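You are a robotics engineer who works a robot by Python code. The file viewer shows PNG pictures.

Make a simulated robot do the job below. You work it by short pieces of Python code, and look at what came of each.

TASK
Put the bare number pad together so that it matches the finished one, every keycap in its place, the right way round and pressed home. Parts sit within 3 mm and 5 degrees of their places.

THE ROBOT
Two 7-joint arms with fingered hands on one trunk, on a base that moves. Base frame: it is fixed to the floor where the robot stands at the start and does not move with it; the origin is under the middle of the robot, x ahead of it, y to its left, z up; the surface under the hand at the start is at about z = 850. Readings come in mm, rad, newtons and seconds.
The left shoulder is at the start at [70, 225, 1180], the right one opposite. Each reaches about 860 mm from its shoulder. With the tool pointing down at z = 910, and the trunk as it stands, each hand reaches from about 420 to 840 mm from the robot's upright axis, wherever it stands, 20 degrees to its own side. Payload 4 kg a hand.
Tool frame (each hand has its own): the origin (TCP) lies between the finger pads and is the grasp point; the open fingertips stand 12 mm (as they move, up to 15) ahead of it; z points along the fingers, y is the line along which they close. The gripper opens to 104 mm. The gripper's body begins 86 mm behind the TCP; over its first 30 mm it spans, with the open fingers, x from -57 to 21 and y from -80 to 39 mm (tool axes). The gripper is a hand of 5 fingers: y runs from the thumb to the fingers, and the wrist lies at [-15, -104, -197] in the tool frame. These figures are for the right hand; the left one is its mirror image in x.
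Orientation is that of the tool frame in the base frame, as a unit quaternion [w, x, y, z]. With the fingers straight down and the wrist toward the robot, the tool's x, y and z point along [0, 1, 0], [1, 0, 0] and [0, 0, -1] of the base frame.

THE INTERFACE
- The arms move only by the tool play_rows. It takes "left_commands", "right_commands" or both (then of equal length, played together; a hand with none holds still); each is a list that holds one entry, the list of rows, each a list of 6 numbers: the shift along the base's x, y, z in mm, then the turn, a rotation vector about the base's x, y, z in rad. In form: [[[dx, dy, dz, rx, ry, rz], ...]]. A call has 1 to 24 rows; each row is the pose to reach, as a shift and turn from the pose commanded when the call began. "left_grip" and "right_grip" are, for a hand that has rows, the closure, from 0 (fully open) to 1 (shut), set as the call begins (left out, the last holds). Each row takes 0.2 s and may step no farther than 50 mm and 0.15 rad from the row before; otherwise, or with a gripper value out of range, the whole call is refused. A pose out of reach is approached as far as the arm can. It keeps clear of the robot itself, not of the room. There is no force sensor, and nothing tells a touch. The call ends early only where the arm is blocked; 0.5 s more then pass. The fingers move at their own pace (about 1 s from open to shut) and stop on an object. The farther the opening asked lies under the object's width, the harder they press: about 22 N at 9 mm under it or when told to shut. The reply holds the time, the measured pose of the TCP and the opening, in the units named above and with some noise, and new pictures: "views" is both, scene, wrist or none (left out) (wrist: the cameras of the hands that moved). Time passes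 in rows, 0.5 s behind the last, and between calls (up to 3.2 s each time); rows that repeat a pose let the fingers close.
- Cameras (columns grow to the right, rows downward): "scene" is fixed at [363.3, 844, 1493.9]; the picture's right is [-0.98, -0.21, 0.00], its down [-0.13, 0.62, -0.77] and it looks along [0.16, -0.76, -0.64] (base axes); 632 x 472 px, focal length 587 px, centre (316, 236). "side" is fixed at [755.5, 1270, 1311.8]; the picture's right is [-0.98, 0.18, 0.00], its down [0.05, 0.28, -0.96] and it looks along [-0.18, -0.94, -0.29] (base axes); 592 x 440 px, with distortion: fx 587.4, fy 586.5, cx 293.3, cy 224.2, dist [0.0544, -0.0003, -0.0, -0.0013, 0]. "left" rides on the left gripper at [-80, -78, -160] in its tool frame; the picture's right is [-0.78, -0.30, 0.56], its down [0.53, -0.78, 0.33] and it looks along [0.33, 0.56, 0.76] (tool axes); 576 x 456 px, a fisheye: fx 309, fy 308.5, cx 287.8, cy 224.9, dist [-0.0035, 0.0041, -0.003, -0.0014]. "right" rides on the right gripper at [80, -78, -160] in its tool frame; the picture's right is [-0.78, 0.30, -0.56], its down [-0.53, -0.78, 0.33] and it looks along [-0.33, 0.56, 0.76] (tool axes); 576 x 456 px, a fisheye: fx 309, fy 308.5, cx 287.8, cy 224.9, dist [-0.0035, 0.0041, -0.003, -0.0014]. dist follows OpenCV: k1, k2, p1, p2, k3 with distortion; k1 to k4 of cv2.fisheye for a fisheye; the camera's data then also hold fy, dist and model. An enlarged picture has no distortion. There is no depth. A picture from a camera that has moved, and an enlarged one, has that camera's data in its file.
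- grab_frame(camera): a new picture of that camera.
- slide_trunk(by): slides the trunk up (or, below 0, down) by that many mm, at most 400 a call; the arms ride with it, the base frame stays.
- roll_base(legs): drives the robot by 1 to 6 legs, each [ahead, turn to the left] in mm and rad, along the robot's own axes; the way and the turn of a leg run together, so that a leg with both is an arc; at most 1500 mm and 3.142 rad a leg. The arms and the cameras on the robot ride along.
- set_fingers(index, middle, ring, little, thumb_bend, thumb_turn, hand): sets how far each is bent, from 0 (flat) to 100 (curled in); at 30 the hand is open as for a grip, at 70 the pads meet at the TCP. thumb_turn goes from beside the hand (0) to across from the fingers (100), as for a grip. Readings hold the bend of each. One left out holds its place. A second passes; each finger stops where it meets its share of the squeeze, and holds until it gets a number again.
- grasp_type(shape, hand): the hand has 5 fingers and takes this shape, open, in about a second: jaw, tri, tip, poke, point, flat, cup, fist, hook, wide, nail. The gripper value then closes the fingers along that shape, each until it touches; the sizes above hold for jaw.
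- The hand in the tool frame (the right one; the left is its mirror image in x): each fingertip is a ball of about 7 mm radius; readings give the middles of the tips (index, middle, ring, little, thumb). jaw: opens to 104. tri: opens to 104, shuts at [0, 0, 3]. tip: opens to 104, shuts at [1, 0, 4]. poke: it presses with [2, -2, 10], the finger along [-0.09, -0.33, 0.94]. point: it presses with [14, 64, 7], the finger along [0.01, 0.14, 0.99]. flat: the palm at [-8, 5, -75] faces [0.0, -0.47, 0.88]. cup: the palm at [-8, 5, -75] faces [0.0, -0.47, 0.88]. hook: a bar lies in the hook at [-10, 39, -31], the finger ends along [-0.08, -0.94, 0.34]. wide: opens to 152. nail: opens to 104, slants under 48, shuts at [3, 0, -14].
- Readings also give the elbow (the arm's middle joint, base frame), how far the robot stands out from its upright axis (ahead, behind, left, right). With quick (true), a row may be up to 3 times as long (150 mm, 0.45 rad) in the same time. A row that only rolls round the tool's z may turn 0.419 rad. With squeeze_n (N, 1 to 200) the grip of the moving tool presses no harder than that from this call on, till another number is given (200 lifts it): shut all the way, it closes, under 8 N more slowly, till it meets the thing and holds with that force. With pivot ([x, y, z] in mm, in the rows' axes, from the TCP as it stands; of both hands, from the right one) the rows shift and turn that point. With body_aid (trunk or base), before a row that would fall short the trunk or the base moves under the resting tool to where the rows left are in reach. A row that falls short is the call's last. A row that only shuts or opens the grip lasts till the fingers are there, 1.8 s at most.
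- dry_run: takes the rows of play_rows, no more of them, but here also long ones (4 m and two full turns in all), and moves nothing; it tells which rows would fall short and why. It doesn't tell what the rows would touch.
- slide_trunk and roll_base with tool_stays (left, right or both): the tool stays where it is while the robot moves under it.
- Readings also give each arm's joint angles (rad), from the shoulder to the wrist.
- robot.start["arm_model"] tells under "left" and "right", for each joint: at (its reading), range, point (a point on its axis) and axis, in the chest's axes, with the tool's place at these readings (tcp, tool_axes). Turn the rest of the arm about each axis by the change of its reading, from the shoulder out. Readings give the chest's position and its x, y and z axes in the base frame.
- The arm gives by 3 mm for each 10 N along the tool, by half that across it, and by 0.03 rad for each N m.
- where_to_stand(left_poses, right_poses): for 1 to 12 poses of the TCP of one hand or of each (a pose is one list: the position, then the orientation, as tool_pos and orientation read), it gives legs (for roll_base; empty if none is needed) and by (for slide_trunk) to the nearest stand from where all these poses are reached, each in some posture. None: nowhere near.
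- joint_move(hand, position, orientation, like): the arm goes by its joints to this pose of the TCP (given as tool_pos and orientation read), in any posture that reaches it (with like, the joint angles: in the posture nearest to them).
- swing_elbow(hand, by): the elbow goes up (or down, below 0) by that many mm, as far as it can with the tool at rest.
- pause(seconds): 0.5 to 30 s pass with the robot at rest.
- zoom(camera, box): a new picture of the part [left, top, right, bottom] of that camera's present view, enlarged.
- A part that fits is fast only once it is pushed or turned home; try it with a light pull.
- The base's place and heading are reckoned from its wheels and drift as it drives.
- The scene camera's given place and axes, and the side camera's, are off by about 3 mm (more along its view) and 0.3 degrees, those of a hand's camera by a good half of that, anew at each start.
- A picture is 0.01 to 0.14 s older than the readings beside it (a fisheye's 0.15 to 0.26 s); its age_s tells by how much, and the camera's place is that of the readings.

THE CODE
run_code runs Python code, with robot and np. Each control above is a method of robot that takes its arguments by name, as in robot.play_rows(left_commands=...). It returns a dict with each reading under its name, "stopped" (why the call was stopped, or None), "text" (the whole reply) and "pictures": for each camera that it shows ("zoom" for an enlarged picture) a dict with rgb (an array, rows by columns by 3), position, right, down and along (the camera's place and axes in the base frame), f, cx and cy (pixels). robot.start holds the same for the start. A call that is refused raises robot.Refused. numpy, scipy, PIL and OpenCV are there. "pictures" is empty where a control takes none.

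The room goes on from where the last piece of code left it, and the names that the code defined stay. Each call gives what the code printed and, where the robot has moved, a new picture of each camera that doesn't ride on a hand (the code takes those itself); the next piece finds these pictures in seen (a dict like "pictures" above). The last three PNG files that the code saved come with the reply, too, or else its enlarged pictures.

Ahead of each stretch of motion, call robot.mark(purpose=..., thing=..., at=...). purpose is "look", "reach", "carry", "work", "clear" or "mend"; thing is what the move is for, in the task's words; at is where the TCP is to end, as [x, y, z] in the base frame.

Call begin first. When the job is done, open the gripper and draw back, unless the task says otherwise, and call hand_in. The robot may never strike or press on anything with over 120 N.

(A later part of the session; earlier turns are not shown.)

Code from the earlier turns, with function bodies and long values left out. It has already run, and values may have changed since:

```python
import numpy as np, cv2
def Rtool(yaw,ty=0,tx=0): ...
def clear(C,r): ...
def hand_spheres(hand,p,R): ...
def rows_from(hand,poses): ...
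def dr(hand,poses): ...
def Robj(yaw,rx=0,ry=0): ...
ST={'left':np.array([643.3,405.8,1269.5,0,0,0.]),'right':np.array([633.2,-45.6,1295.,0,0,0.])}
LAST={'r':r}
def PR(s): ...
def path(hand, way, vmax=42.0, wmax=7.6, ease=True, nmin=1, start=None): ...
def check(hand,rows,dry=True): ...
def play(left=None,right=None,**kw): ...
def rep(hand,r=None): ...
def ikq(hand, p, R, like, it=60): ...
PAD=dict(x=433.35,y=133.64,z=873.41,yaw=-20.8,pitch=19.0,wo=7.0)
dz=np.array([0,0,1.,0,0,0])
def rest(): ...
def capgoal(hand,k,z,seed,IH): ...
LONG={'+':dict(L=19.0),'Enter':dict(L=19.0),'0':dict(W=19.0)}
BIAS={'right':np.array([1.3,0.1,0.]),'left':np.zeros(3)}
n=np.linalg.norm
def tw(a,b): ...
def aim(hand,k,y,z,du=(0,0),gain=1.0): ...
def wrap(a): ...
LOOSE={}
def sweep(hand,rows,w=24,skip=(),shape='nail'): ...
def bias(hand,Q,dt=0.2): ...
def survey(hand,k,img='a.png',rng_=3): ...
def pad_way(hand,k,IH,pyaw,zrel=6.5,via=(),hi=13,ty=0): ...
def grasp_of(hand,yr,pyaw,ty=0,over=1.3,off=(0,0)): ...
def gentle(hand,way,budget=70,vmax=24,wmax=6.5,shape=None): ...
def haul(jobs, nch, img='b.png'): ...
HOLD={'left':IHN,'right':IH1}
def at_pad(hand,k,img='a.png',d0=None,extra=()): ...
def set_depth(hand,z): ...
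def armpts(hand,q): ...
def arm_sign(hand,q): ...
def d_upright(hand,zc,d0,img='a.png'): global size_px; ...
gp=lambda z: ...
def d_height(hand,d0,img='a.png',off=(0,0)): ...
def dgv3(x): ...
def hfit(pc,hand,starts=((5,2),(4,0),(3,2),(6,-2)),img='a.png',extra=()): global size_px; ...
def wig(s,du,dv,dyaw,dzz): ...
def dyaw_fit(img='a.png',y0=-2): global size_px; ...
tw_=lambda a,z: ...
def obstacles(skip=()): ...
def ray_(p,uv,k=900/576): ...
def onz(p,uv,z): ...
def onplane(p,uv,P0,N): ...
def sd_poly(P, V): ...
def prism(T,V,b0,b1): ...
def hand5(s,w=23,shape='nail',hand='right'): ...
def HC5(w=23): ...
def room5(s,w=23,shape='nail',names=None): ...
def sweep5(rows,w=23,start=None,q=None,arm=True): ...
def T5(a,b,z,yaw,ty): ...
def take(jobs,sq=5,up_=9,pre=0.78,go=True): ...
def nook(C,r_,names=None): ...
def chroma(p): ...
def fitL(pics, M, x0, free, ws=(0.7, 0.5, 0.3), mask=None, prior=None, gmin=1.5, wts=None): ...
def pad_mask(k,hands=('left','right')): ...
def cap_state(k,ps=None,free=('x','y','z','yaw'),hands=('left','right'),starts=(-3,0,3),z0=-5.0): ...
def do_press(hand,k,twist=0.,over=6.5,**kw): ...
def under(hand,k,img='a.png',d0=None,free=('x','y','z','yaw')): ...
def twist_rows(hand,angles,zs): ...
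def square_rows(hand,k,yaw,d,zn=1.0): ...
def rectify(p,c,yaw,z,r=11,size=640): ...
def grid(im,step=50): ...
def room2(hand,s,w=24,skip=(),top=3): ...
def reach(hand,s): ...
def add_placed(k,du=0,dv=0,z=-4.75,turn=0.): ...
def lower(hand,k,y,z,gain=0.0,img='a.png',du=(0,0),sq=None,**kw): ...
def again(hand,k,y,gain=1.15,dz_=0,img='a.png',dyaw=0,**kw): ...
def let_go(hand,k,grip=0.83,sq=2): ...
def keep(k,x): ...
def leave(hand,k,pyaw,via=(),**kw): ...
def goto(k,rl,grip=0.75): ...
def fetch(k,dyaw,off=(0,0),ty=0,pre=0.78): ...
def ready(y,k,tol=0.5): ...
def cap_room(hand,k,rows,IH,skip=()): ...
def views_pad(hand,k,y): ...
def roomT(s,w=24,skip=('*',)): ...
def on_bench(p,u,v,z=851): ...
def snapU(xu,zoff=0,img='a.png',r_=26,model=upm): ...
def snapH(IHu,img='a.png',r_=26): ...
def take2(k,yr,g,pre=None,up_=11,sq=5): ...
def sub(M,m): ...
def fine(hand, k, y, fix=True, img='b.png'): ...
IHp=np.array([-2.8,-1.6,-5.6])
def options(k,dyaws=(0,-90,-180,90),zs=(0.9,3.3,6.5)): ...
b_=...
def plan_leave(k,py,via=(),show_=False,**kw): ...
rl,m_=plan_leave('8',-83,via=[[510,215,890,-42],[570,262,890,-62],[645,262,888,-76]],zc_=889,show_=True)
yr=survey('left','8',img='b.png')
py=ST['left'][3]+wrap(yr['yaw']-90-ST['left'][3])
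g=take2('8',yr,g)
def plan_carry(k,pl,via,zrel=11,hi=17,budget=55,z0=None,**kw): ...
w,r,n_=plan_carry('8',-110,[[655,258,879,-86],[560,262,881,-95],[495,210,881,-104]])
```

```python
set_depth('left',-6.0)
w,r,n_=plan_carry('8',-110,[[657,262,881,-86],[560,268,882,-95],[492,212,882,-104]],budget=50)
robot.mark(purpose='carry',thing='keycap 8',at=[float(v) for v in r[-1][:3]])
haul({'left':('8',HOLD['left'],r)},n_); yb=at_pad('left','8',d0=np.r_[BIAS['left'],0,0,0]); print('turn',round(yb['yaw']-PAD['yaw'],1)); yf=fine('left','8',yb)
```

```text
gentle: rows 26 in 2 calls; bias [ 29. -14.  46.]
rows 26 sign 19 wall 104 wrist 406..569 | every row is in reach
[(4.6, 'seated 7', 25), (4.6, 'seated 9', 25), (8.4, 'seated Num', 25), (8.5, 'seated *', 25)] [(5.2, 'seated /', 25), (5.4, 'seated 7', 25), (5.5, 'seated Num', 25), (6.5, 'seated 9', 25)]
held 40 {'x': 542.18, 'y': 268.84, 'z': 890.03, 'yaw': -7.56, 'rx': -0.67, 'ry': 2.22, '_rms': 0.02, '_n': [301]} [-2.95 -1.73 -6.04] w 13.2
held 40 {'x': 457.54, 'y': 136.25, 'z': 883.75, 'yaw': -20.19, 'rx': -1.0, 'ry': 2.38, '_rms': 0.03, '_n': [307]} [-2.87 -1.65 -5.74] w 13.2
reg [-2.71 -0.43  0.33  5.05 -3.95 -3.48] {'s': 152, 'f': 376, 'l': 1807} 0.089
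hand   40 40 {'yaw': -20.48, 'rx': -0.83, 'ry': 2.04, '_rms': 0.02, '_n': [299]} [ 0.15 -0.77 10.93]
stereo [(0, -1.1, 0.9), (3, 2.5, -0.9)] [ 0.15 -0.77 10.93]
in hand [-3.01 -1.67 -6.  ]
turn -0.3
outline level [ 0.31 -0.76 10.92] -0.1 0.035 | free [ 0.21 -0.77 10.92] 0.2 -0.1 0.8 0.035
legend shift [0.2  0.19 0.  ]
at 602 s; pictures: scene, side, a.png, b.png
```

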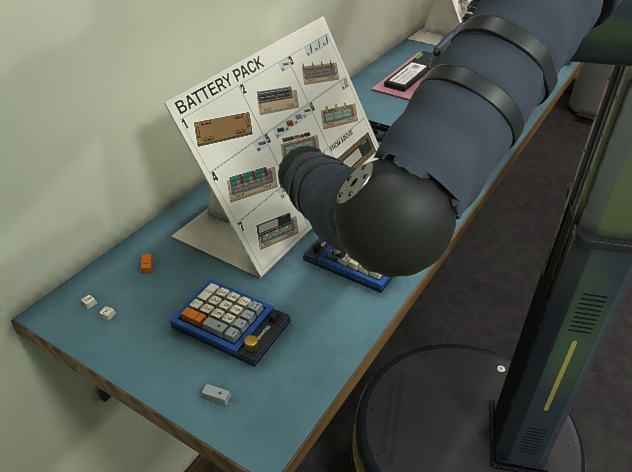

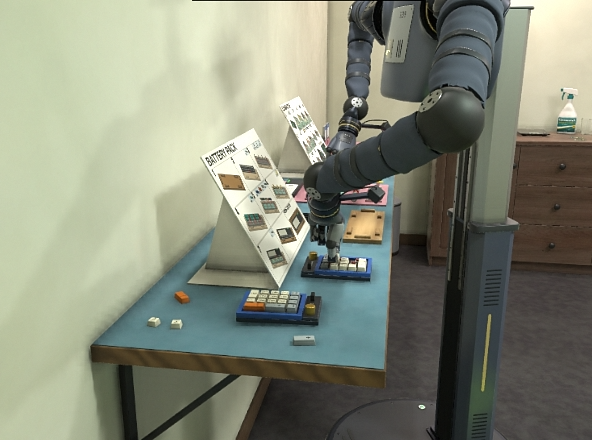

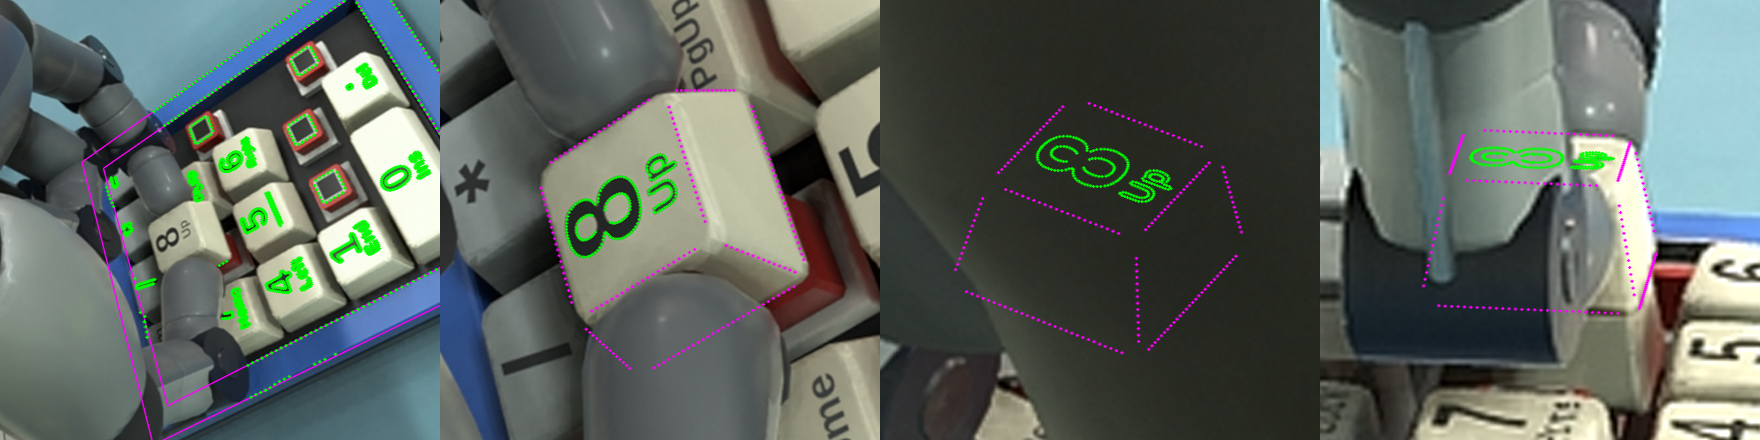

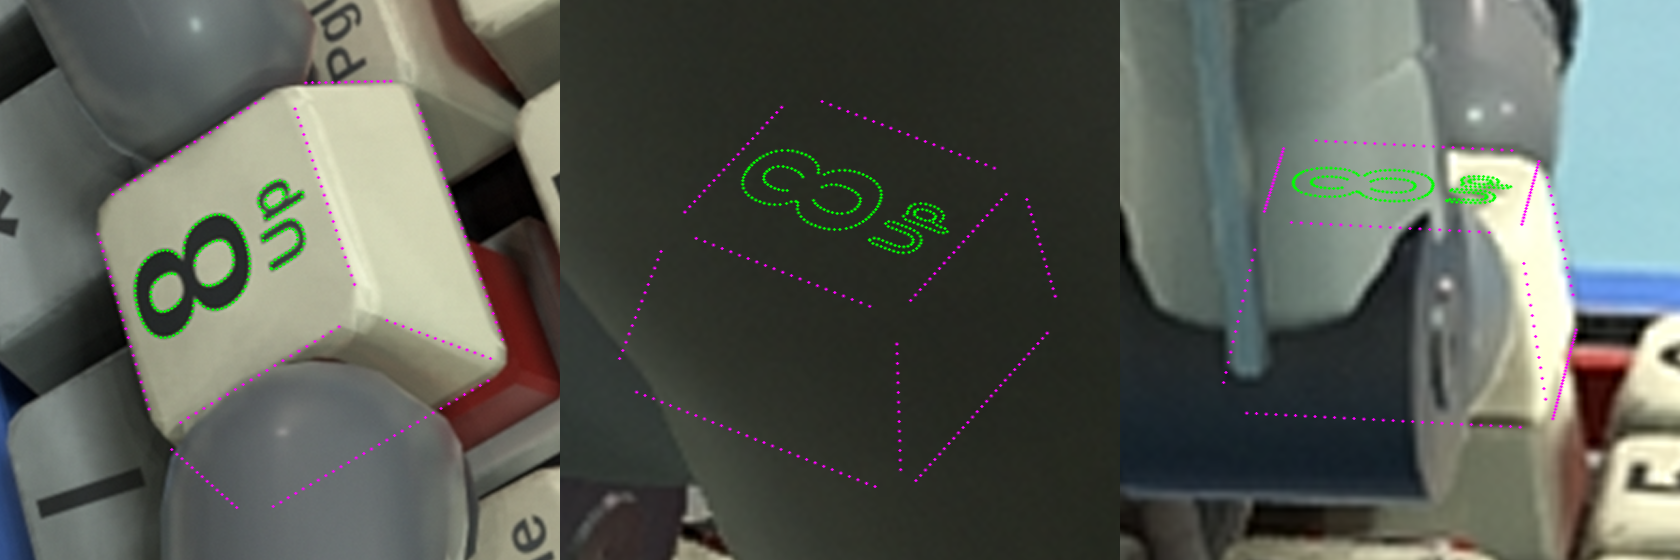

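```python
def lower2(k,y,z,turn=2.0,rows=7,sq=2):
    g,J=aim('left',k,dict(y,yaw=y['yaw']-turn),z,gain=0); s=ST['left'].copy(); print('move',(g-s).round(2)); robot.mark(purpose='carry',thing='keycap '+k,at=[float(v) for v in g[:3]])
    f=np.linspace(0,1,rows+1)[1:]; fx=np.minimum(1,f*2); R_=[np.r_[s[:2]+(g-s)[:2]*a,s[2]+(g-s)[2]*b,s[3:]+(g-s)[3:]*a] for a,b in zip(fx,f)]
    play(left=R_,**({'squeeze_n':sq} if sq else {})); rest(); rep('left'); y=at_pad('left',k,d0=LAST['d']); print('turn',round(y['yaw']-PAD['yaw'],1)); return y
yb=lower2('8',yf,6.4)
```

```text
move [ 0.86  0.09 -4.52  1.81  0.    0.  ]
t 603.8 left cmd [ 459.5  131.2  871.5 -107.7   -0.     0. ] err [-0.4 -1.1  1.4] rot [ 0.13  0.1  -0.04] w 13.9 tips [-3.2, 13.3, -13.2] [-2.4, -16.2, -14.8] chest z 1383.9 q [0.661, 0.899, -1.517, 1.878, 1.424, -0.752, -1.127]
reg [-2.24 -1.2   0.4   4.66 -3.76 -1.98] {'s': 142, 'f': 346, 'l': 1758} 0.09
hand   40 40 {'yaw': -16.75, 'rx': -0.12, 'ry': 2.06, '_rms': 0.01, '_n': [303]} [0.32 0.88 6.48]
stereo [(0, 1.5, 0.9), (3, 2.5, -0.9)] [0.32 0.88 6.48]
in hand [-2.79 -1.76 -6.  ]
turn 3.4
at 604 s; pictures: scene, side, a.png
```

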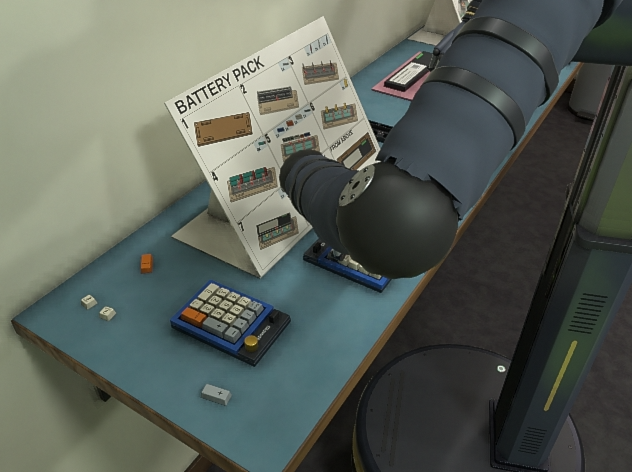

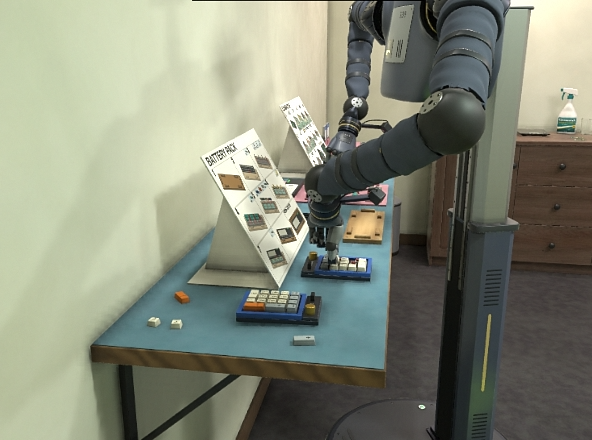

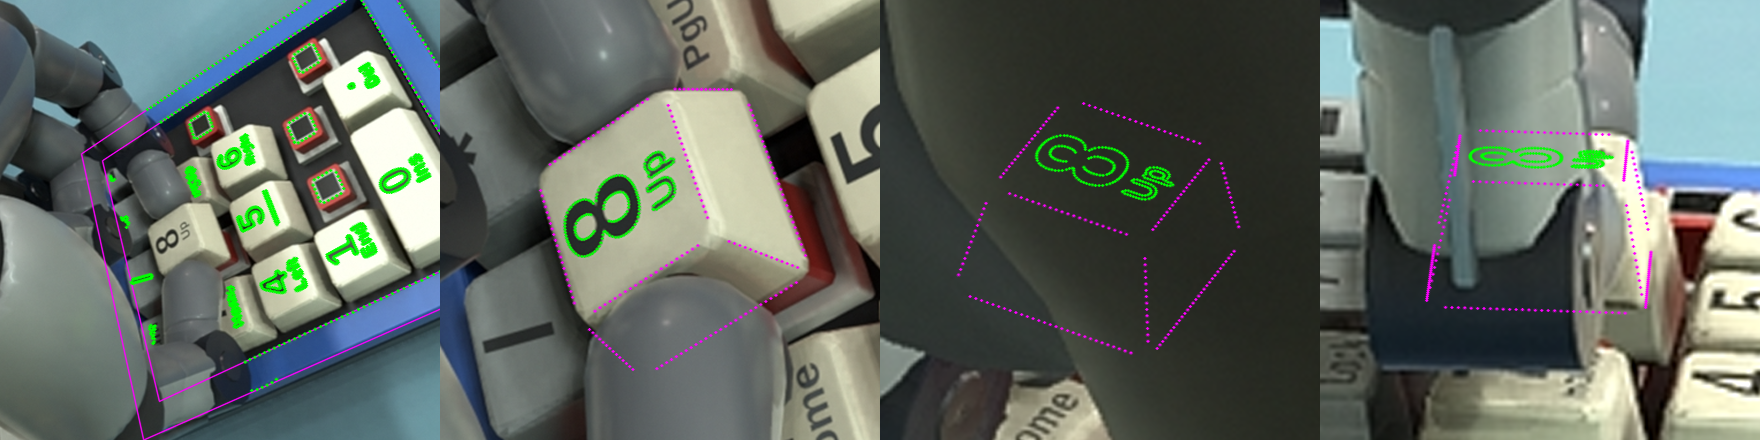

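```python
yb=again('left','8',yb,gain=0.85,dyaw=-1.2); yf=fine('left','8',yb,fix=False)
```

```text
t 604.7 left cmd [ 458.9  131.6  871.5 -108.9   -0.     0. ] err [-0.3 -0.2  1.8] rot [-0.    0.    0.24] w 13.9 tips [-3.2, 13.3, -13.2] [-2.4, -16.2, -14.8] chest z 1383.9 q [0.665, 0.899, -1.52, 1.876, 1.433, -0.761, -1.147]
reg [-2.73 -0.95  0.35  4.4  -3.56  1.16] {'s': 142, 'f': 337, 'l': 1711} 0.092
hand   40 40 {'yaw': -17.77, 'rx': -0.11, 'ry': 2.07, '_rms': 0.01, '_n': [303]} [-0.02 -0.41  6.43]
stereo [(0, -0.8, -0.7), (2, -0.1, 0.1)] [-0.02 -0.41  6.43]
in hand [-2.79 -1.77 -6.  ]
turn 2.4
outline level [ 0.29 -0.38  6.42] 1.7 0.048 | free [ 0.21 -0.42  6.42] 1.9 -0.5 0.6 0.049
at 605 s; pictures: scene, side, a.png, b.png
```

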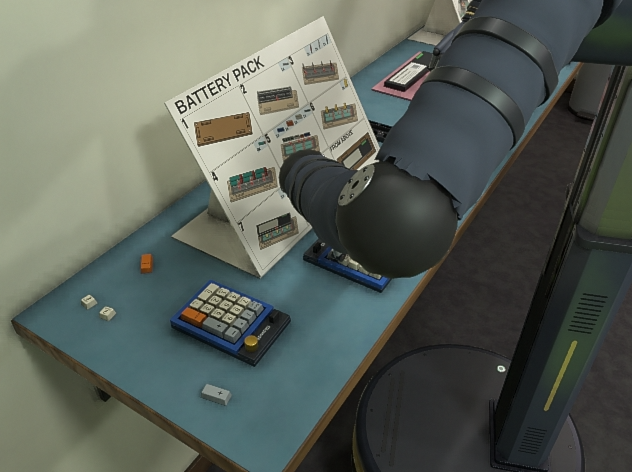

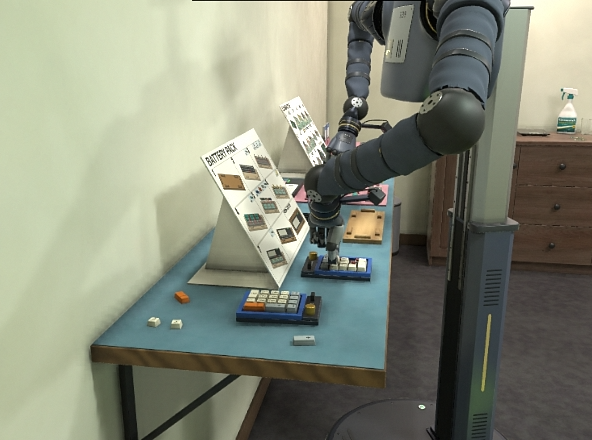

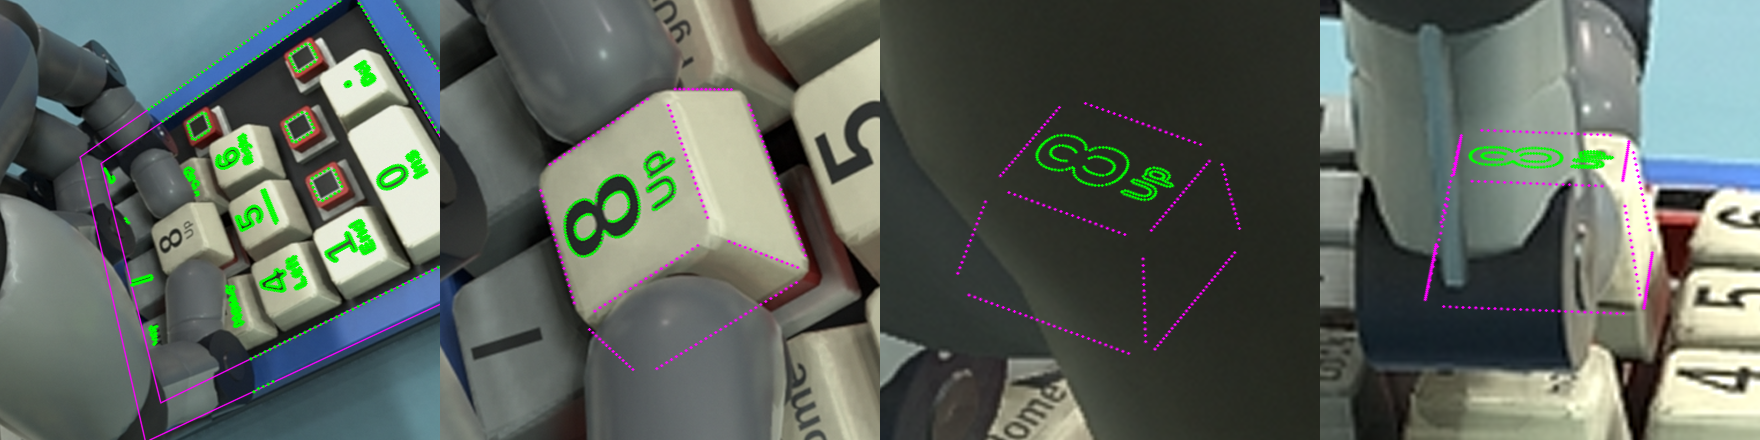

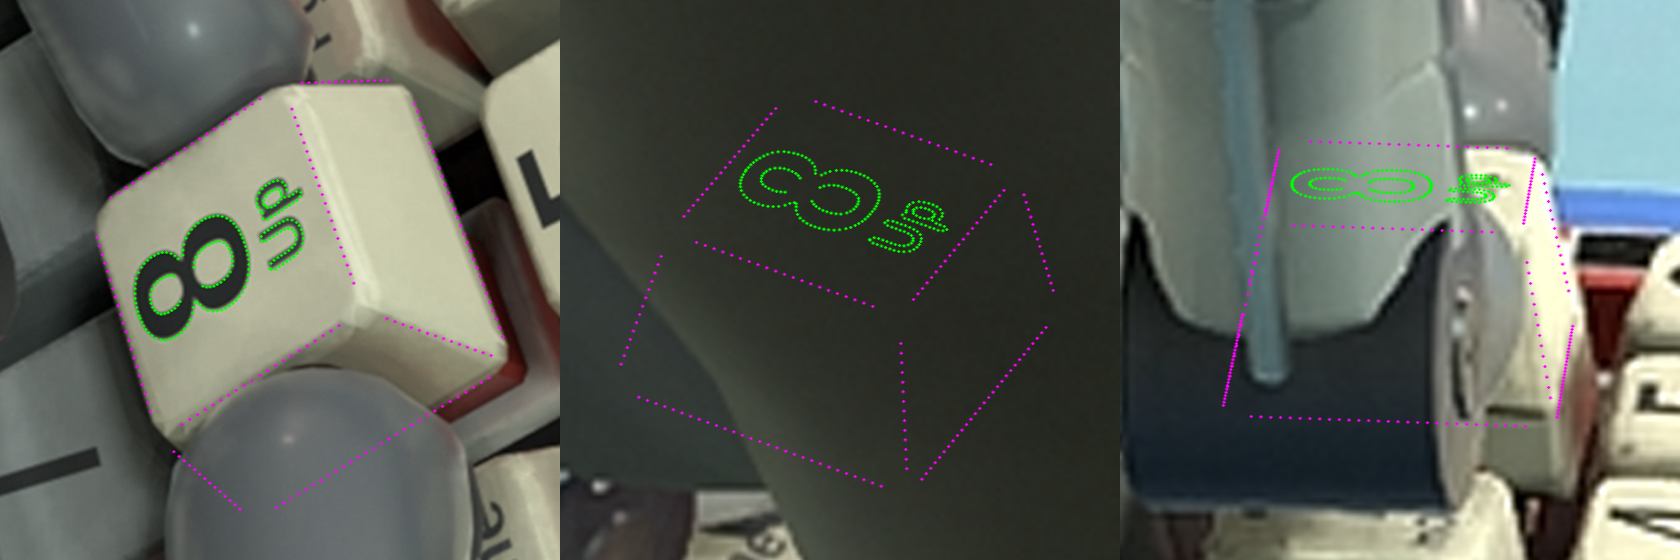

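```python
b_=let_go('left','8')
```

```text
t 605.9 left cmd [ 458.9  131.6  871.5 -108.9   -0.     0. ] err [-0.3 -0.2  1.8] rot [-0.    0.    0.24] w 17.7 tips [-2.6, 16.4, -13.9] [-2.9, -16.9, -14.5] chest z 1383.9 q [0.663, 0.899, -1.518, 1.876, 1.433, -0.761, -1.147]
reg [-2.7  -0.97  0.38  4.46 -4.31  1.36] {'s': 145, 'f': 343, 'l': 1786} 0.094
legend [40.  0.  2.] [-0.   -0.25 -4.8 ]
8 turn 0.9 [np.float64(0.4), np.float64(0.9), np.float64(0.9), np.float64(0.9), np.float64(0.9)] uvz [ 0.13 -0.03 -5.05] tilt 0.3 0.2 [270, 0, 35] 0.017
at 606 s; pictures: scene, side, a.png
```

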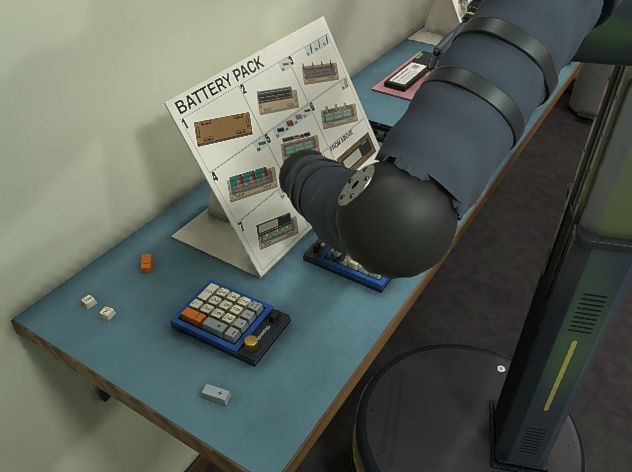

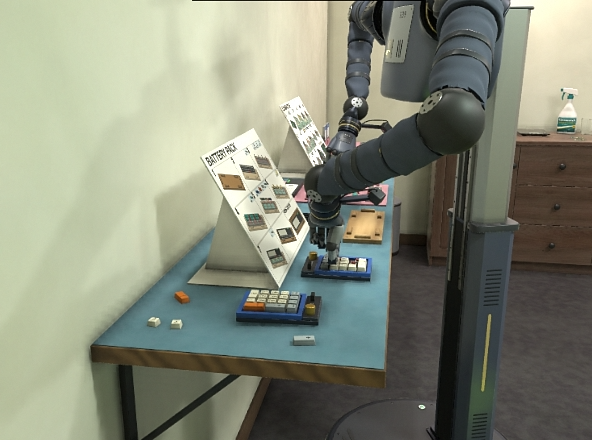

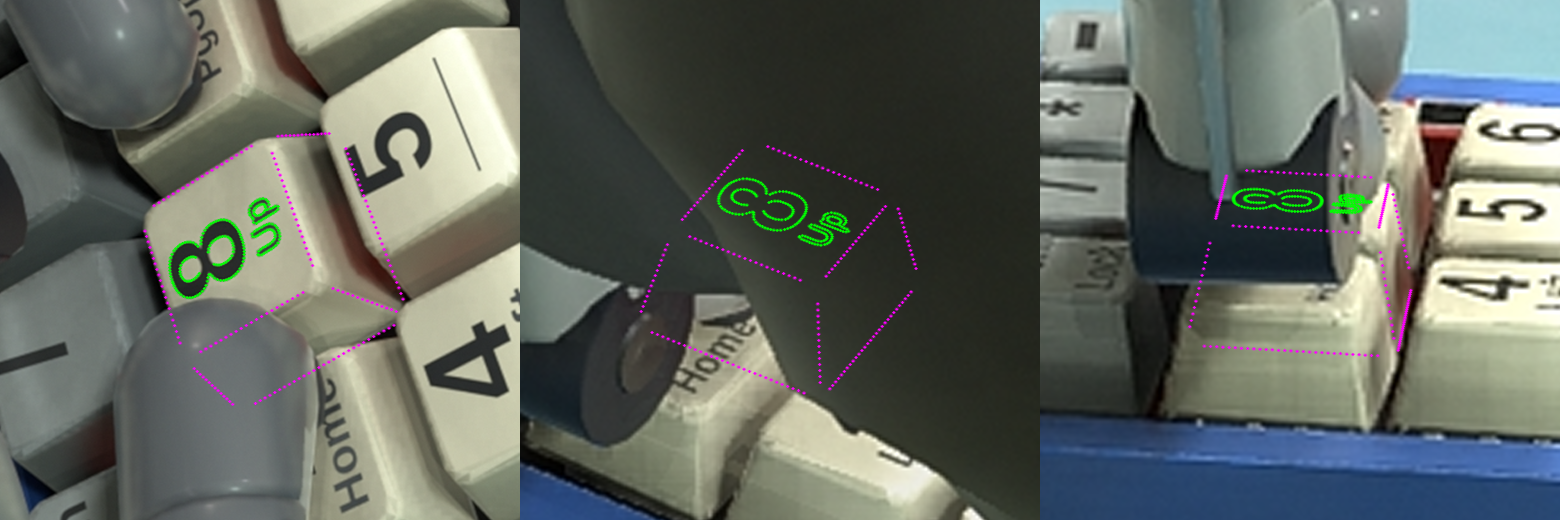

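```python
do_press('left','8'); keep('8',b_)
rl,m_=plan_leave('2',-101,via=[[495,215,890,-108],[570,275,891,-106],[700,310,890,-103]],zc_=889)
q=np.array(LAST['r']['left_joint angles'])
for s in rl: q,e=ikq('left',*PR(s),q,it=20)
print('at 2',q.round(2),e)
IH2=(Rtool(-180).T@Robj(0),IHp); hv=capgoal('left','2',PAD['z']+11,[-200,0,0],IH2); print(hv.round(1))
rr=path('left',[np.r_[740,322,880,-104,0,0],np.r_[600,290,882,-125,0,0],np.r_[480,230,882,-165,0,0],hv],start=rl[-1],vmax=30,wmax=6)
for s in rr: q,e=ikq('left',*PR(s),q,it=20); print(s[:4].round(),q.round(2),round(e,1),np.round(clear(*hand_spheres('left',*PR(s)))),armpts('left',q)[3].round())
allr=np.vstack([rl[::3],rl[-1:],rr[::2],rr[-1:]]); print(len(allr),dr('left',[PR(s) for s in allr])[0])
```

```text
t 608.8 left cmd [ 459.8  132.4  864.5 -108.9   -0.     0. ] err [-0.9 -1.4  5.1] rot [-0.    0.    0.35] w 4.6 tips [-3.7, 7.9, -14.7] [-3.3, -8.2, -16.0] chest z 1381.7 q [0.681, 0.894, -1.543, 1.864, 1.447, -0.745, -1.155]
rows 14 sign 41 wall 48 wrist 406..695 | left hand would fall short: row 11, 12, 13, 14 (row 11: the arm is stretched; short by 18.0 mm and 0.0 rad; the last pose is in reach with the trunk moved by -150.0 mm; with body_aid the robot looks for a place from which the rows are in reach) [(7.1, 'seated 7', 0), (7.1, 'seated 9', 0), (8.4, 'seated 8', 0), (9.7, 'seated *', 0)]
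at 2 [ 1.06  0.29 -1.28  0.02  2.   -1.47 -2.24] 59.15824884327622
[ 416.3  144.1  876.8 -200.2    0.     0. ]
[ 777.  322.  867. -101.] [ 1.06  0.3  -1.28  0.02  1.99 -1.47 -2.25] 46.2 [149.  59.] [ 523.  304. 1229.]
[ 754.  322.  877. -103.] [ 1.06  0.31 -1.28  0.02  1.98 -1.49 -2.28] 22.5 [129.  81.] [ 522.  307. 1230.]
[ 725.  321.  880. -105.] [ 1.06  0.28 -1.29 -0.06  1.97 -1.51 -2.37] 0.0 [108. 109.] [ 524.  297. 1228.]
[ 696.  317.  881. -109.] [ 1.09  0.1  -1.3  -0.43  1.96 -1.59 -2.6 ] 0.0 [ 88. 136.] [ 535.  240. 1233.]
[ 667.  310.  882. -113.] [ 1.09  0.   -1.32 -0.64  1.94 -1.64 -2.77] 0.0 [ 70. 153.] [ 535.  206. 1233.]
[ 638.  302.  882. -118.] [ 1.08 -0.09 -1.33 -0.8   1.92 -1.67 -2.91] 0.0 [ 54. 169.] [ 531.  177. 1232.]
[ 610.  293.  882. -123.] [ 1.07 -0.17 -1.35 -0.94  1.9  -1.69 -3.05] 0.0 [ 40. 183.] [ 524.  150. 1229.]
[ 584.  284.  882. -129.] [ 1.04 -0.25 -1.38 -1.05  1.87 -1.7  -3.18] 0.0 [ 37. 194.] [ 514.  125. 1226.]
[ 562.  276.  882. -135.] [ 1.02 -0.31 -1.4  -1.13  1.84 -1.7  -3.29] 0.0 [ 48. 202.] [ 504.  104. 1224.]
[ 543.  268.  882. -141.] [ 1.   -0.38 -1.42 -1.2   1.81 -1.69 -3.39] 0.0 [ 65. 207.] [ 493.   84. 1222.]
[ 526.  259.  882. -147.] [ 0.97 -0.44 -1.44 -1.26  1.79 -1.68 -3.49] 0.0 [ 74. 212.] [ 481.   66. 1221.]
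[ 510.  251.  882. -153.] [ 0.95 -0.51 -1.46 -1.32  1.76 -1.65 -3.57] 0.0 [ 77. 216.] [ 468.   48. 1220.]
[ 495.  241.  882. -159.] [ 0.92 -0.57 -1.49 -1.37  1.73 -1.62 -3.65] 0.0 [ 82. 220.] [ 454.   30. 1221.]
[ 481.  231.  882. -165.] [ 0.89 -0.64 -1.5  -1.42  1.71 -1.59 -3.71] 0.0 [ 82. 223.] [ 438.   12. 1224.]
[ 468.  219.  882. -170.] [ 0.87 -0.71 -1.52 -1.46  1.68 -1.54 -3.77] 0.0 [ 81. 227.] [ 422.   -5. 1228.]
[ 456.  206.  881. -176.] [ 0.83 -0.78 -1.54 -1.5   1.66 -1.5  -3.82] 0.0 [ 84. 230.] [ 404.  -21. 1233.]
[ 444.  192.  880. -182.] [ 0.8  -0.85 -1.56 -1.52  1.63 -1.45 -3.85] 0.0 [ 86. 233.] [ 386.  -36. 1240.]
[ 434.  177.  879. -188.] [ 0.77 -0.92 -1.57 -1.54  1.59 -1.39 -3.88] 0.0 [ 88. 236.] [ 368.  -50. 1249.]
[ 424.  161.  878. -194.] [ 0.73 -0.99 -1.59 -1.55  1.55 -1.33 -3.89] 0.0 [ 89. 238.] [ 350.  -62. 1259.]
[ 419.  149.  877. -198.] [ 0.71 -1.03 -1.6  -1.55  1.52 -1.3  -3.89] 0.0 [ 90. 240.] [ 338.  -69. 1266.]
[ 416.  144.  877. -200.] [ 0.7  -1.05 -1.6  -1.55  1.51 -1.28 -3.89] 0.0 [ 90. 240.] [ 333.  -72. 1269.]
18 left hand would fall short: row 5, 6, 7, 8 (row 5: joint 4 at its end (1 is at the shoulder); short by 56.0 mm and 0.017 rad; another posture of the arm reaches the last pose; with body_aid the robot looks for a place from which the rows are in reach)
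at 609 s; pictures: scene, side
```

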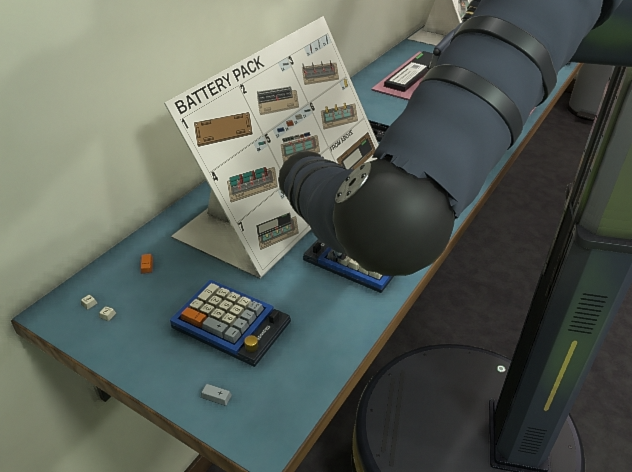

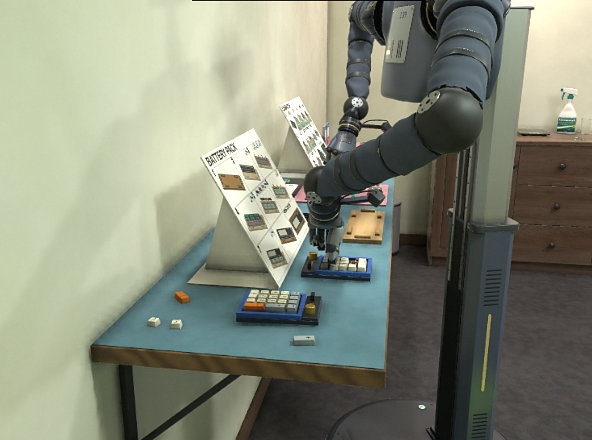

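```python
def place_state(k,d_,z=11): return capgoal('left',k,PAD['z']+z,[PAD['yaw']+d_,0,0],(Rtool(d_).T@Robj(0),IHp))
def lin(a,b,m): return [a+(b-a)*f for f in np.linspace(0,1,m+1)[1:]]
s0=ST['left']+20*dz; gp=grasp_of('left',LOOSE['+'],-98.2); pp=place_state('+',90); g2=grasp_of('left',LOOSE['2'],76,ty=-2); p2=place_state('2',0); g3=grasp_of('left',LOOSE['3'],-26.6); p3=place_state('3',90); ge=grasp_of('left',LOOSE['Enter'],-68); pe=place_state('Enter',-180)
for nm,chain in (('+',[s0,gp,pp]),('2',[s0,pp,g2,p2]),('3',[s0,p2,g3,p3]),('Enter',[s0,p2,ge,pe])):
    rows=np.vstack([[chain[0]]]+[lin(a,b,6 if len(chain)==3 else 5) for a,b in zip(chain[:-1],chain[1:])]); print(nm,dr('left',[PR(s) for s in rows])[0])
    q=np.array(LAST['r']['left_joint angles'])
    for a,b in zip(chain[:-1],chain[1:]):
        for s in lin(a,b,25): q,e=ikq('left',*PR(s),q,it=20)
        print('   ',b.round(),q.round(2),round(e,1),'arm-sign',arm_sign('left',q),np.round(clear(*hand_spheres('left',*PR(b)))))
print(room2('left',g2,skip=('2',)))
```

```text
+ every row is in reach
    [585. 423. 842. -98.   0.   0.] [ 0.68  0.97 -1.28  0.94  2.14 -1.18 -2.14] 0.0 arm-sign 303 [164. 274.]
    [430. 103. 877.  70.   0.   0.] [ 0.5   0.35 -1.65  1.92  3.41  2.15 -0.35] 0.0 arm-sign 171 [ 92. 259.]
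2 left hand would fall short: row 8, 9, 10, 11, 12 (row 8: joint 3, 7 at its end (1 is at the shoulder); short by 5.0 mm and 0.314 rad; another posture of the arm reaches the last pose; with body_aid the robot looks for a place from which the rows are in reach)
    [430. 103. 877.  70.   0.   0.] [-0.48 -0.18 -0.58  1.92 -1.04 -1.65  1.65] 0.0 arm-sign 171 [ 92. 259.]
    [784. 324. 842.  76.  -2.   0.] [ 0.58  0.03 -0.05  0.81 -0.61 -1.26  1.53] 0.0 arm-sign 15 [27.  8.]
    [421. 148. 877. -20.   0.   0.] [-0.55  0.64 -0.57  2.22 -0.2  -0.85  0.6 ] 0.0 arm-sign 272 [ 99. 337.]
3 every row is in reach
    [421. 148. 877. -20.   0.   0.] [-0.42  0.76 -0.74  2.22 -0.26 -0.89  0.8 ] 0.0 arm-sign 272 [ 99. 337.]
    [826. 309. 842. -27.   0.   0.] [ 0.77  0.46 -0.85  0.61  1.4  -0.61 -0.76] 0.0 arm-sign 154 [84. 17.]
    [410. 131. 877.  70.   0.   0.] [-0.44  0.04 -0.69  2.   -0.87 -1.79  1.77] 0.0 arm-sign 196 [117. 288.]
Enter every row is in reach
    [421. 148. 877. -20.   0.   0.] [-0.42  0.76 -0.74  2.22 -0.26 -0.89  0.8 ] 0.0 arm-sign 272 [ 99. 337.]
    [779. 209. 842. -68.   0.   0.] [ 0.83  0.39 -1.    0.6   1.69 -0.92 -1.43] 0.0 arm-sign 104 [49. 14.]
    [ 394.  112.  877. -200.    0.    0.] [ 0.72  0.47 -1.63  1.81  1.29 -1.67 -2.07] 0.0 arm-sign 101 [ 98. 249.]
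[(12.0, 'wall'), (24.4, '3'), (29.6, 'sign')]
at 609 s; pictures: scene, side
```

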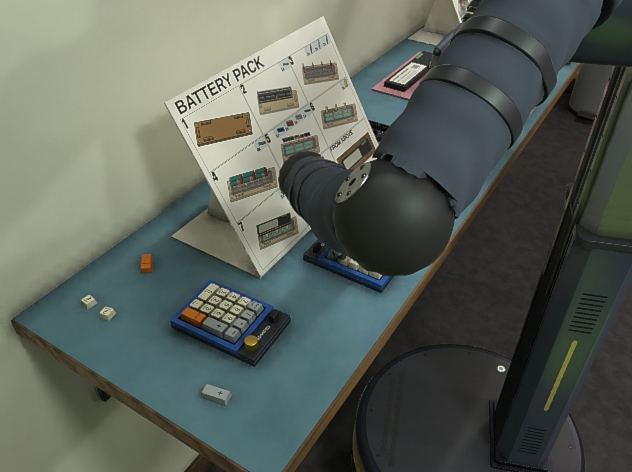

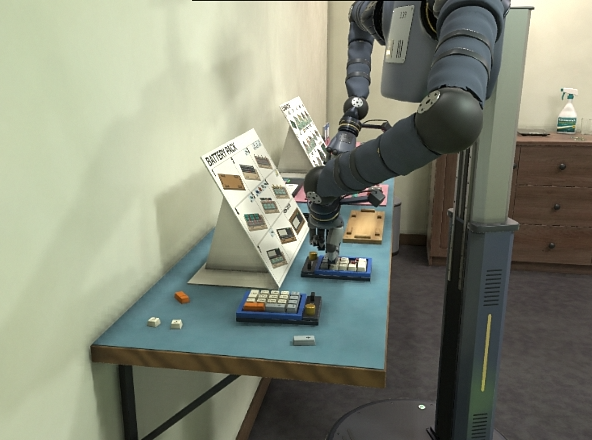

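```python
rl,m_=plan_leave('+',-98.2,via=[[480,220,892,-107],[530,350,893,-102]],zc_=889)
q=np.array(LAST['r']['left_joint angles'])
for s in rl: q,e=ikq('left',*PR(s),q,it=20)
qp=q.copy(); print(qp.round(2))
def simq(rows,q):
    out=[]
    for s in rows: q,e=ikq('left',*PR(s),q,it=14); out.append(q)
    return np.array(out)
W_={'line':[np.r_[560,400,870,-85,0,0],np.r_[500,300,880,-30,0,0],np.r_[455,190,882,30,0,0],pp],
    'turn early':[np.r_[578,418,862,-70,0,0],np.r_[545,385,876,-10,0,0],np.r_[480,250,884,45,0,0],pp],
    'turn late':[np.r_[545,385,868,-94,0,0],np.r_[485,270,878,-80,0,0],np.r_[452,170,882,-35,0,0],np.r_[436,118,882,40,0,0],pp]}
for nm,w in W_.items():
    rr=path('left',w,start=gp+11*dz,vmax=8,wmax=2); Q_=simq(rr,qp); i=np.abs(Q_[:,5]).argmin(); B_=bias('left',Q_,1.0)
    print(nm,len(rr),'min q6',Q_[i,5].round(2),rr[i,:4].round(),'end',Q_[-1].round(2),'cost',round(np.sqrt(np.maximum(abs(B_[:,2]),.25*n(B_,axis=1))).sum()**2))
    ch=np.vstack([rl[[0,3,6]],rl[-1:],rr[np.linspace(3,len(rr)-1,13).astype(int)],lin(pp+20*dz,np.r_[560,300,890,73,0,0],2),lin(np.r_[560,300,890,73,0,0],g2,4)]); print('   ',dr('left',[PR(s) for s in ch])[0])
```

```text
rows 12 sign 67 wall 274 wrist 404..579 | every row is in reach [(7.1, 'seated 7', 0), (7.1, 'seated 9', 0), (8.4, 'seated 8', 0), (10.3, 'seated *', 0)]
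[ 0.71  1.02 -1.3   1.01  2.15 -1.17 -2.1 ]
line 86 min q6 -0.13 [517. 332. 878. -48.] end [-0.44 -0.12 -0.62  1.92 -0.99 -1.71  1.69] cost 2460
    left hand would fall short: row 19, 20, 21, 22, 23 (row 19: joint 3, 7 at its end (1 is at the shoulder); short by 79.0 mm and 0.035 rad; another posture of the arm reaches the last pose; with body_aid the robot looks for a place from which the rows are in reach)
turn early 93 min q6 0.02 [559. 400. 872. -30.] end [ 0.69  0.32 -1.85  1.92  3.64  2.08 -0.14] cost 1589
    left hand would fall short: row 19, 20, 21, 22, 23 (row 19: joint 3, 7 at its end (1 is at the shoulder); short by 79.0 mm and 0.035 rad; another posture of the arm reaches the last pose; with body_aid the robot looks for a place from which the rows are in reach)
turn late 101 min q6 -0.33 [472. 233. 880. -69.] end [-0.47 -0.16 -0.59  1.92 -1.02 -1.67  1.66] cost 1915
    left hand would fall short: row 19, 20, 21, 22, 23 (row 19: joint 3, 7 at its end (1 is at the shoulder); short by 79.0 mm and 0.035 rad; another posture of the arm reaches the last pose; with body_aid the robot looks for a place from which the rows are in reach)
at 609 s; pictures: scene, side
```

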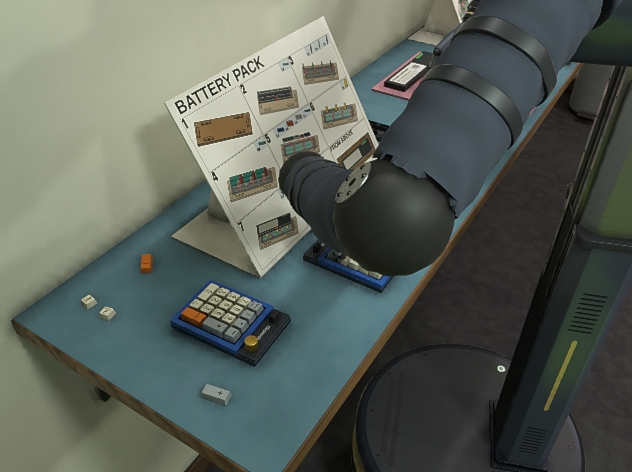

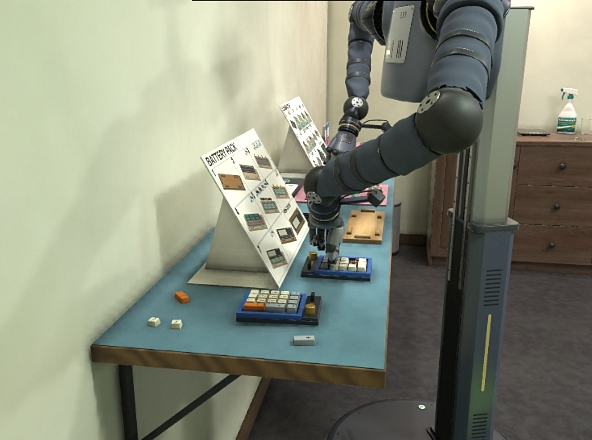

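```python
def chain(*ws,m=None):
    ws=[np.array(w,float) for w in ws]; rows=[ws[0]]
    for a,b in zip(ws[:-1],ws[1:]): rows+=lin(a,b,m or int(max(1,np.ceil(max(abs(b[3]-a[3])/70,n(b[:3]-a[:3])/400)))))
    r=robot.dry_run(left_commands=[rows_from('left',[PR(s) for s in rows])]); return len(rows),r['text'].split('\n')[0],r
V=lambda x,y,yw,z=888:np.r_[x,y,z,yw,0,0]
print([k for k in chain(s0,p2)[2]]); print(chain(s0,p2)[2]['text'])
tests={'2 first':(s0,V(480,230,-50),V(600,330,20),V(740,350,70),g2,V(700,340,50),V(520,270,0),p2),
 '2,3':(s0,V(480,230,-50),V(600,330,20),g2,V(600,320,20),p2,V(560,290,-22),g3,V(600,300,-10),V(470,220,20),p3,V(480,220,-10),V(600,280,-50),ge),
 '70 back':(s0,V(450,150,-20),pp,V(490,230,20),V(600,330,30),V(740,350,70),g2),
 '70 to + -98':(s0,V(450,150,-20),p3,V(480,250,-20),gp),
 'E then +-188':(s0,V(560,280,-80),ge,V(600,290,-110),pe,grasp_of('left',LOOSE['+'],-188.2),V(520,330,-120),V(470,200,-70),place_state('+',0)),
 'E then +-8':(s0,V(560,280,-80),ge,V(600,290,-110),pe,V(470,230,-110),grasp_of('left',LOOSE['+'],-8.2),V(500,300,-100),place_state('+',-180)),
 '+82':(s0,V(470,230,-20),grasp_of('left',LOOSE['+'],81.8),V(500,300,-10),place_state('+',-90)),
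 '+-188':(s0,grasp_of('left',LOOSE['+'],-188.2),V(520,330,-120),V(470,200,-70),place_state('+',0))}
for nm,ws in tests.items():
    try: print(nm,chain(*ws)[:2])
    except Exception as e: print(nm,'refused',e)
```

```text
['stopped', 'text', 'every row is in reach', 'left fingertips at the last pose, as now bent (base frame)', 'pictures']
every row is in reach
left fingertips at the last pose, as now bent (base frame): [[427.0, 141.0, 893.0], [420.0, 157.0, 925.0], [423.0, 173.0, 933.0], [425.0, 184.0, 940.0], [411.0, 148.0, 894.0]]
2 first (8, 'left hand would fall short: row 5, 6 (row 5: the arm is stretched; short by 40.0 mm and 3.526 rad; another posture of the arm reaches the last pose; with body_aid the robot looks for a place from which the rows are in reach)')
2,3 (15, 'left hand would fall short: row 4, 5 (row 4: the arm is stretched; short by 94.0 mm and 2.601 rad; another posture of the arm reaches the last pose; with body_aid the robot looks for a place from which the rows are in reach)')
70 back (9, 'left hand would fall short: row 9 (row 9: the arm is stretched; short by 40.0 mm and 3.526 rad; another posture of the arm reaches the last pose; with body_aid the robot looks for a place from which the rows are in reach)')
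70 to + -98 (9, 'every row is in reach')
E then +-188 (10, 'left hand would fall short: row 7 (row 7: joint 7 at its end (1 is at the shoulder); short by 4.0 mm and 0.0 rad; another posture of the arm reaches the last pose; with body_aid the robot looks for a place from which the rows are in reach)')
E then +-8 (14, 'every row is in reach')
+82 (9, 'every row is in reach')
+-188 (6, 'every row is in reach')
at 609 s; pictures: scene, side
```

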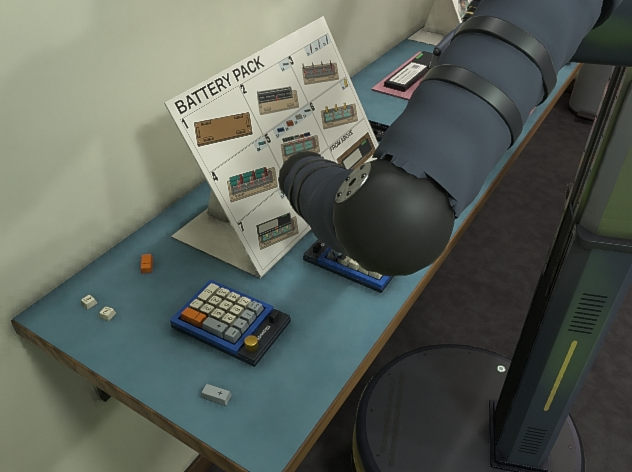

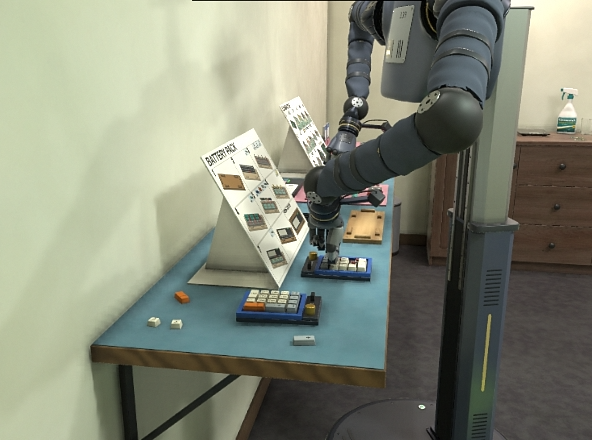

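```python
def dry(rows):
    R_=np.array(rows_from('left',[PR(s) for s in rows])); prev=np.zeros(3)
    for i in range(len(R_)):
        v=R_[i,3:]; alt=v-2*np.pi*v/max(n(v),1e-9)
        if n(alt-prev)<n(v-prev): R_[i,3:]=alt
        prev=R_[i,3:]
    return robot.dry_run(left_commands=[R_.tolist()])['text'].split('\n')[0]
def chain(*ws):
    ws=[np.array(w,float) for w in ws]; rows=[ws[0]]
    for a,b in zip(ws[:-1],ws[1:]): rows+=lin(a,b,int(max(1,np.ceil(max(abs(b[3]-a[3])/70,n(b[:3]-a[:3])/400)))))
    return len(rows),dry(rows)
tests['+,2']=(s0,gp,V(545,385,-94,868),V(485,270,-80),V(452,170,-35),V(436,118,40),pp,V(560,300,73),V(700,350,75),g2,V(700,345,60),V(520,270,0),p2)
for nm,ws in tests.items():
    try: print(nm,chain(*ws))
    except Exception as e: print(nm,'refused',e)
```

```text
2 first (8, 'every row is in reach')
2,3 (15, 'every row is in reach')
70 back (9, 'every row is in reach')
70 to + -98 (9, 'every row is in reach')
E then +-188 (10, 'left hand would fall short: row 7 (row 7: joint 7 at its end (1 is at the shoulder); short by 4.0 mm and 0.0 rad; another posture of the arm reaches the last pose; with body_aid the robot looks for a place from which the rows are in reach)')
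E then +-8 (14, 'every row is in reach')
+82 (9, 'every row is in reach')
+-188 (6, 'every row is in reach')
+,2 (14, 'every row is in reach')
at 609 s; pictures: scene, side
```

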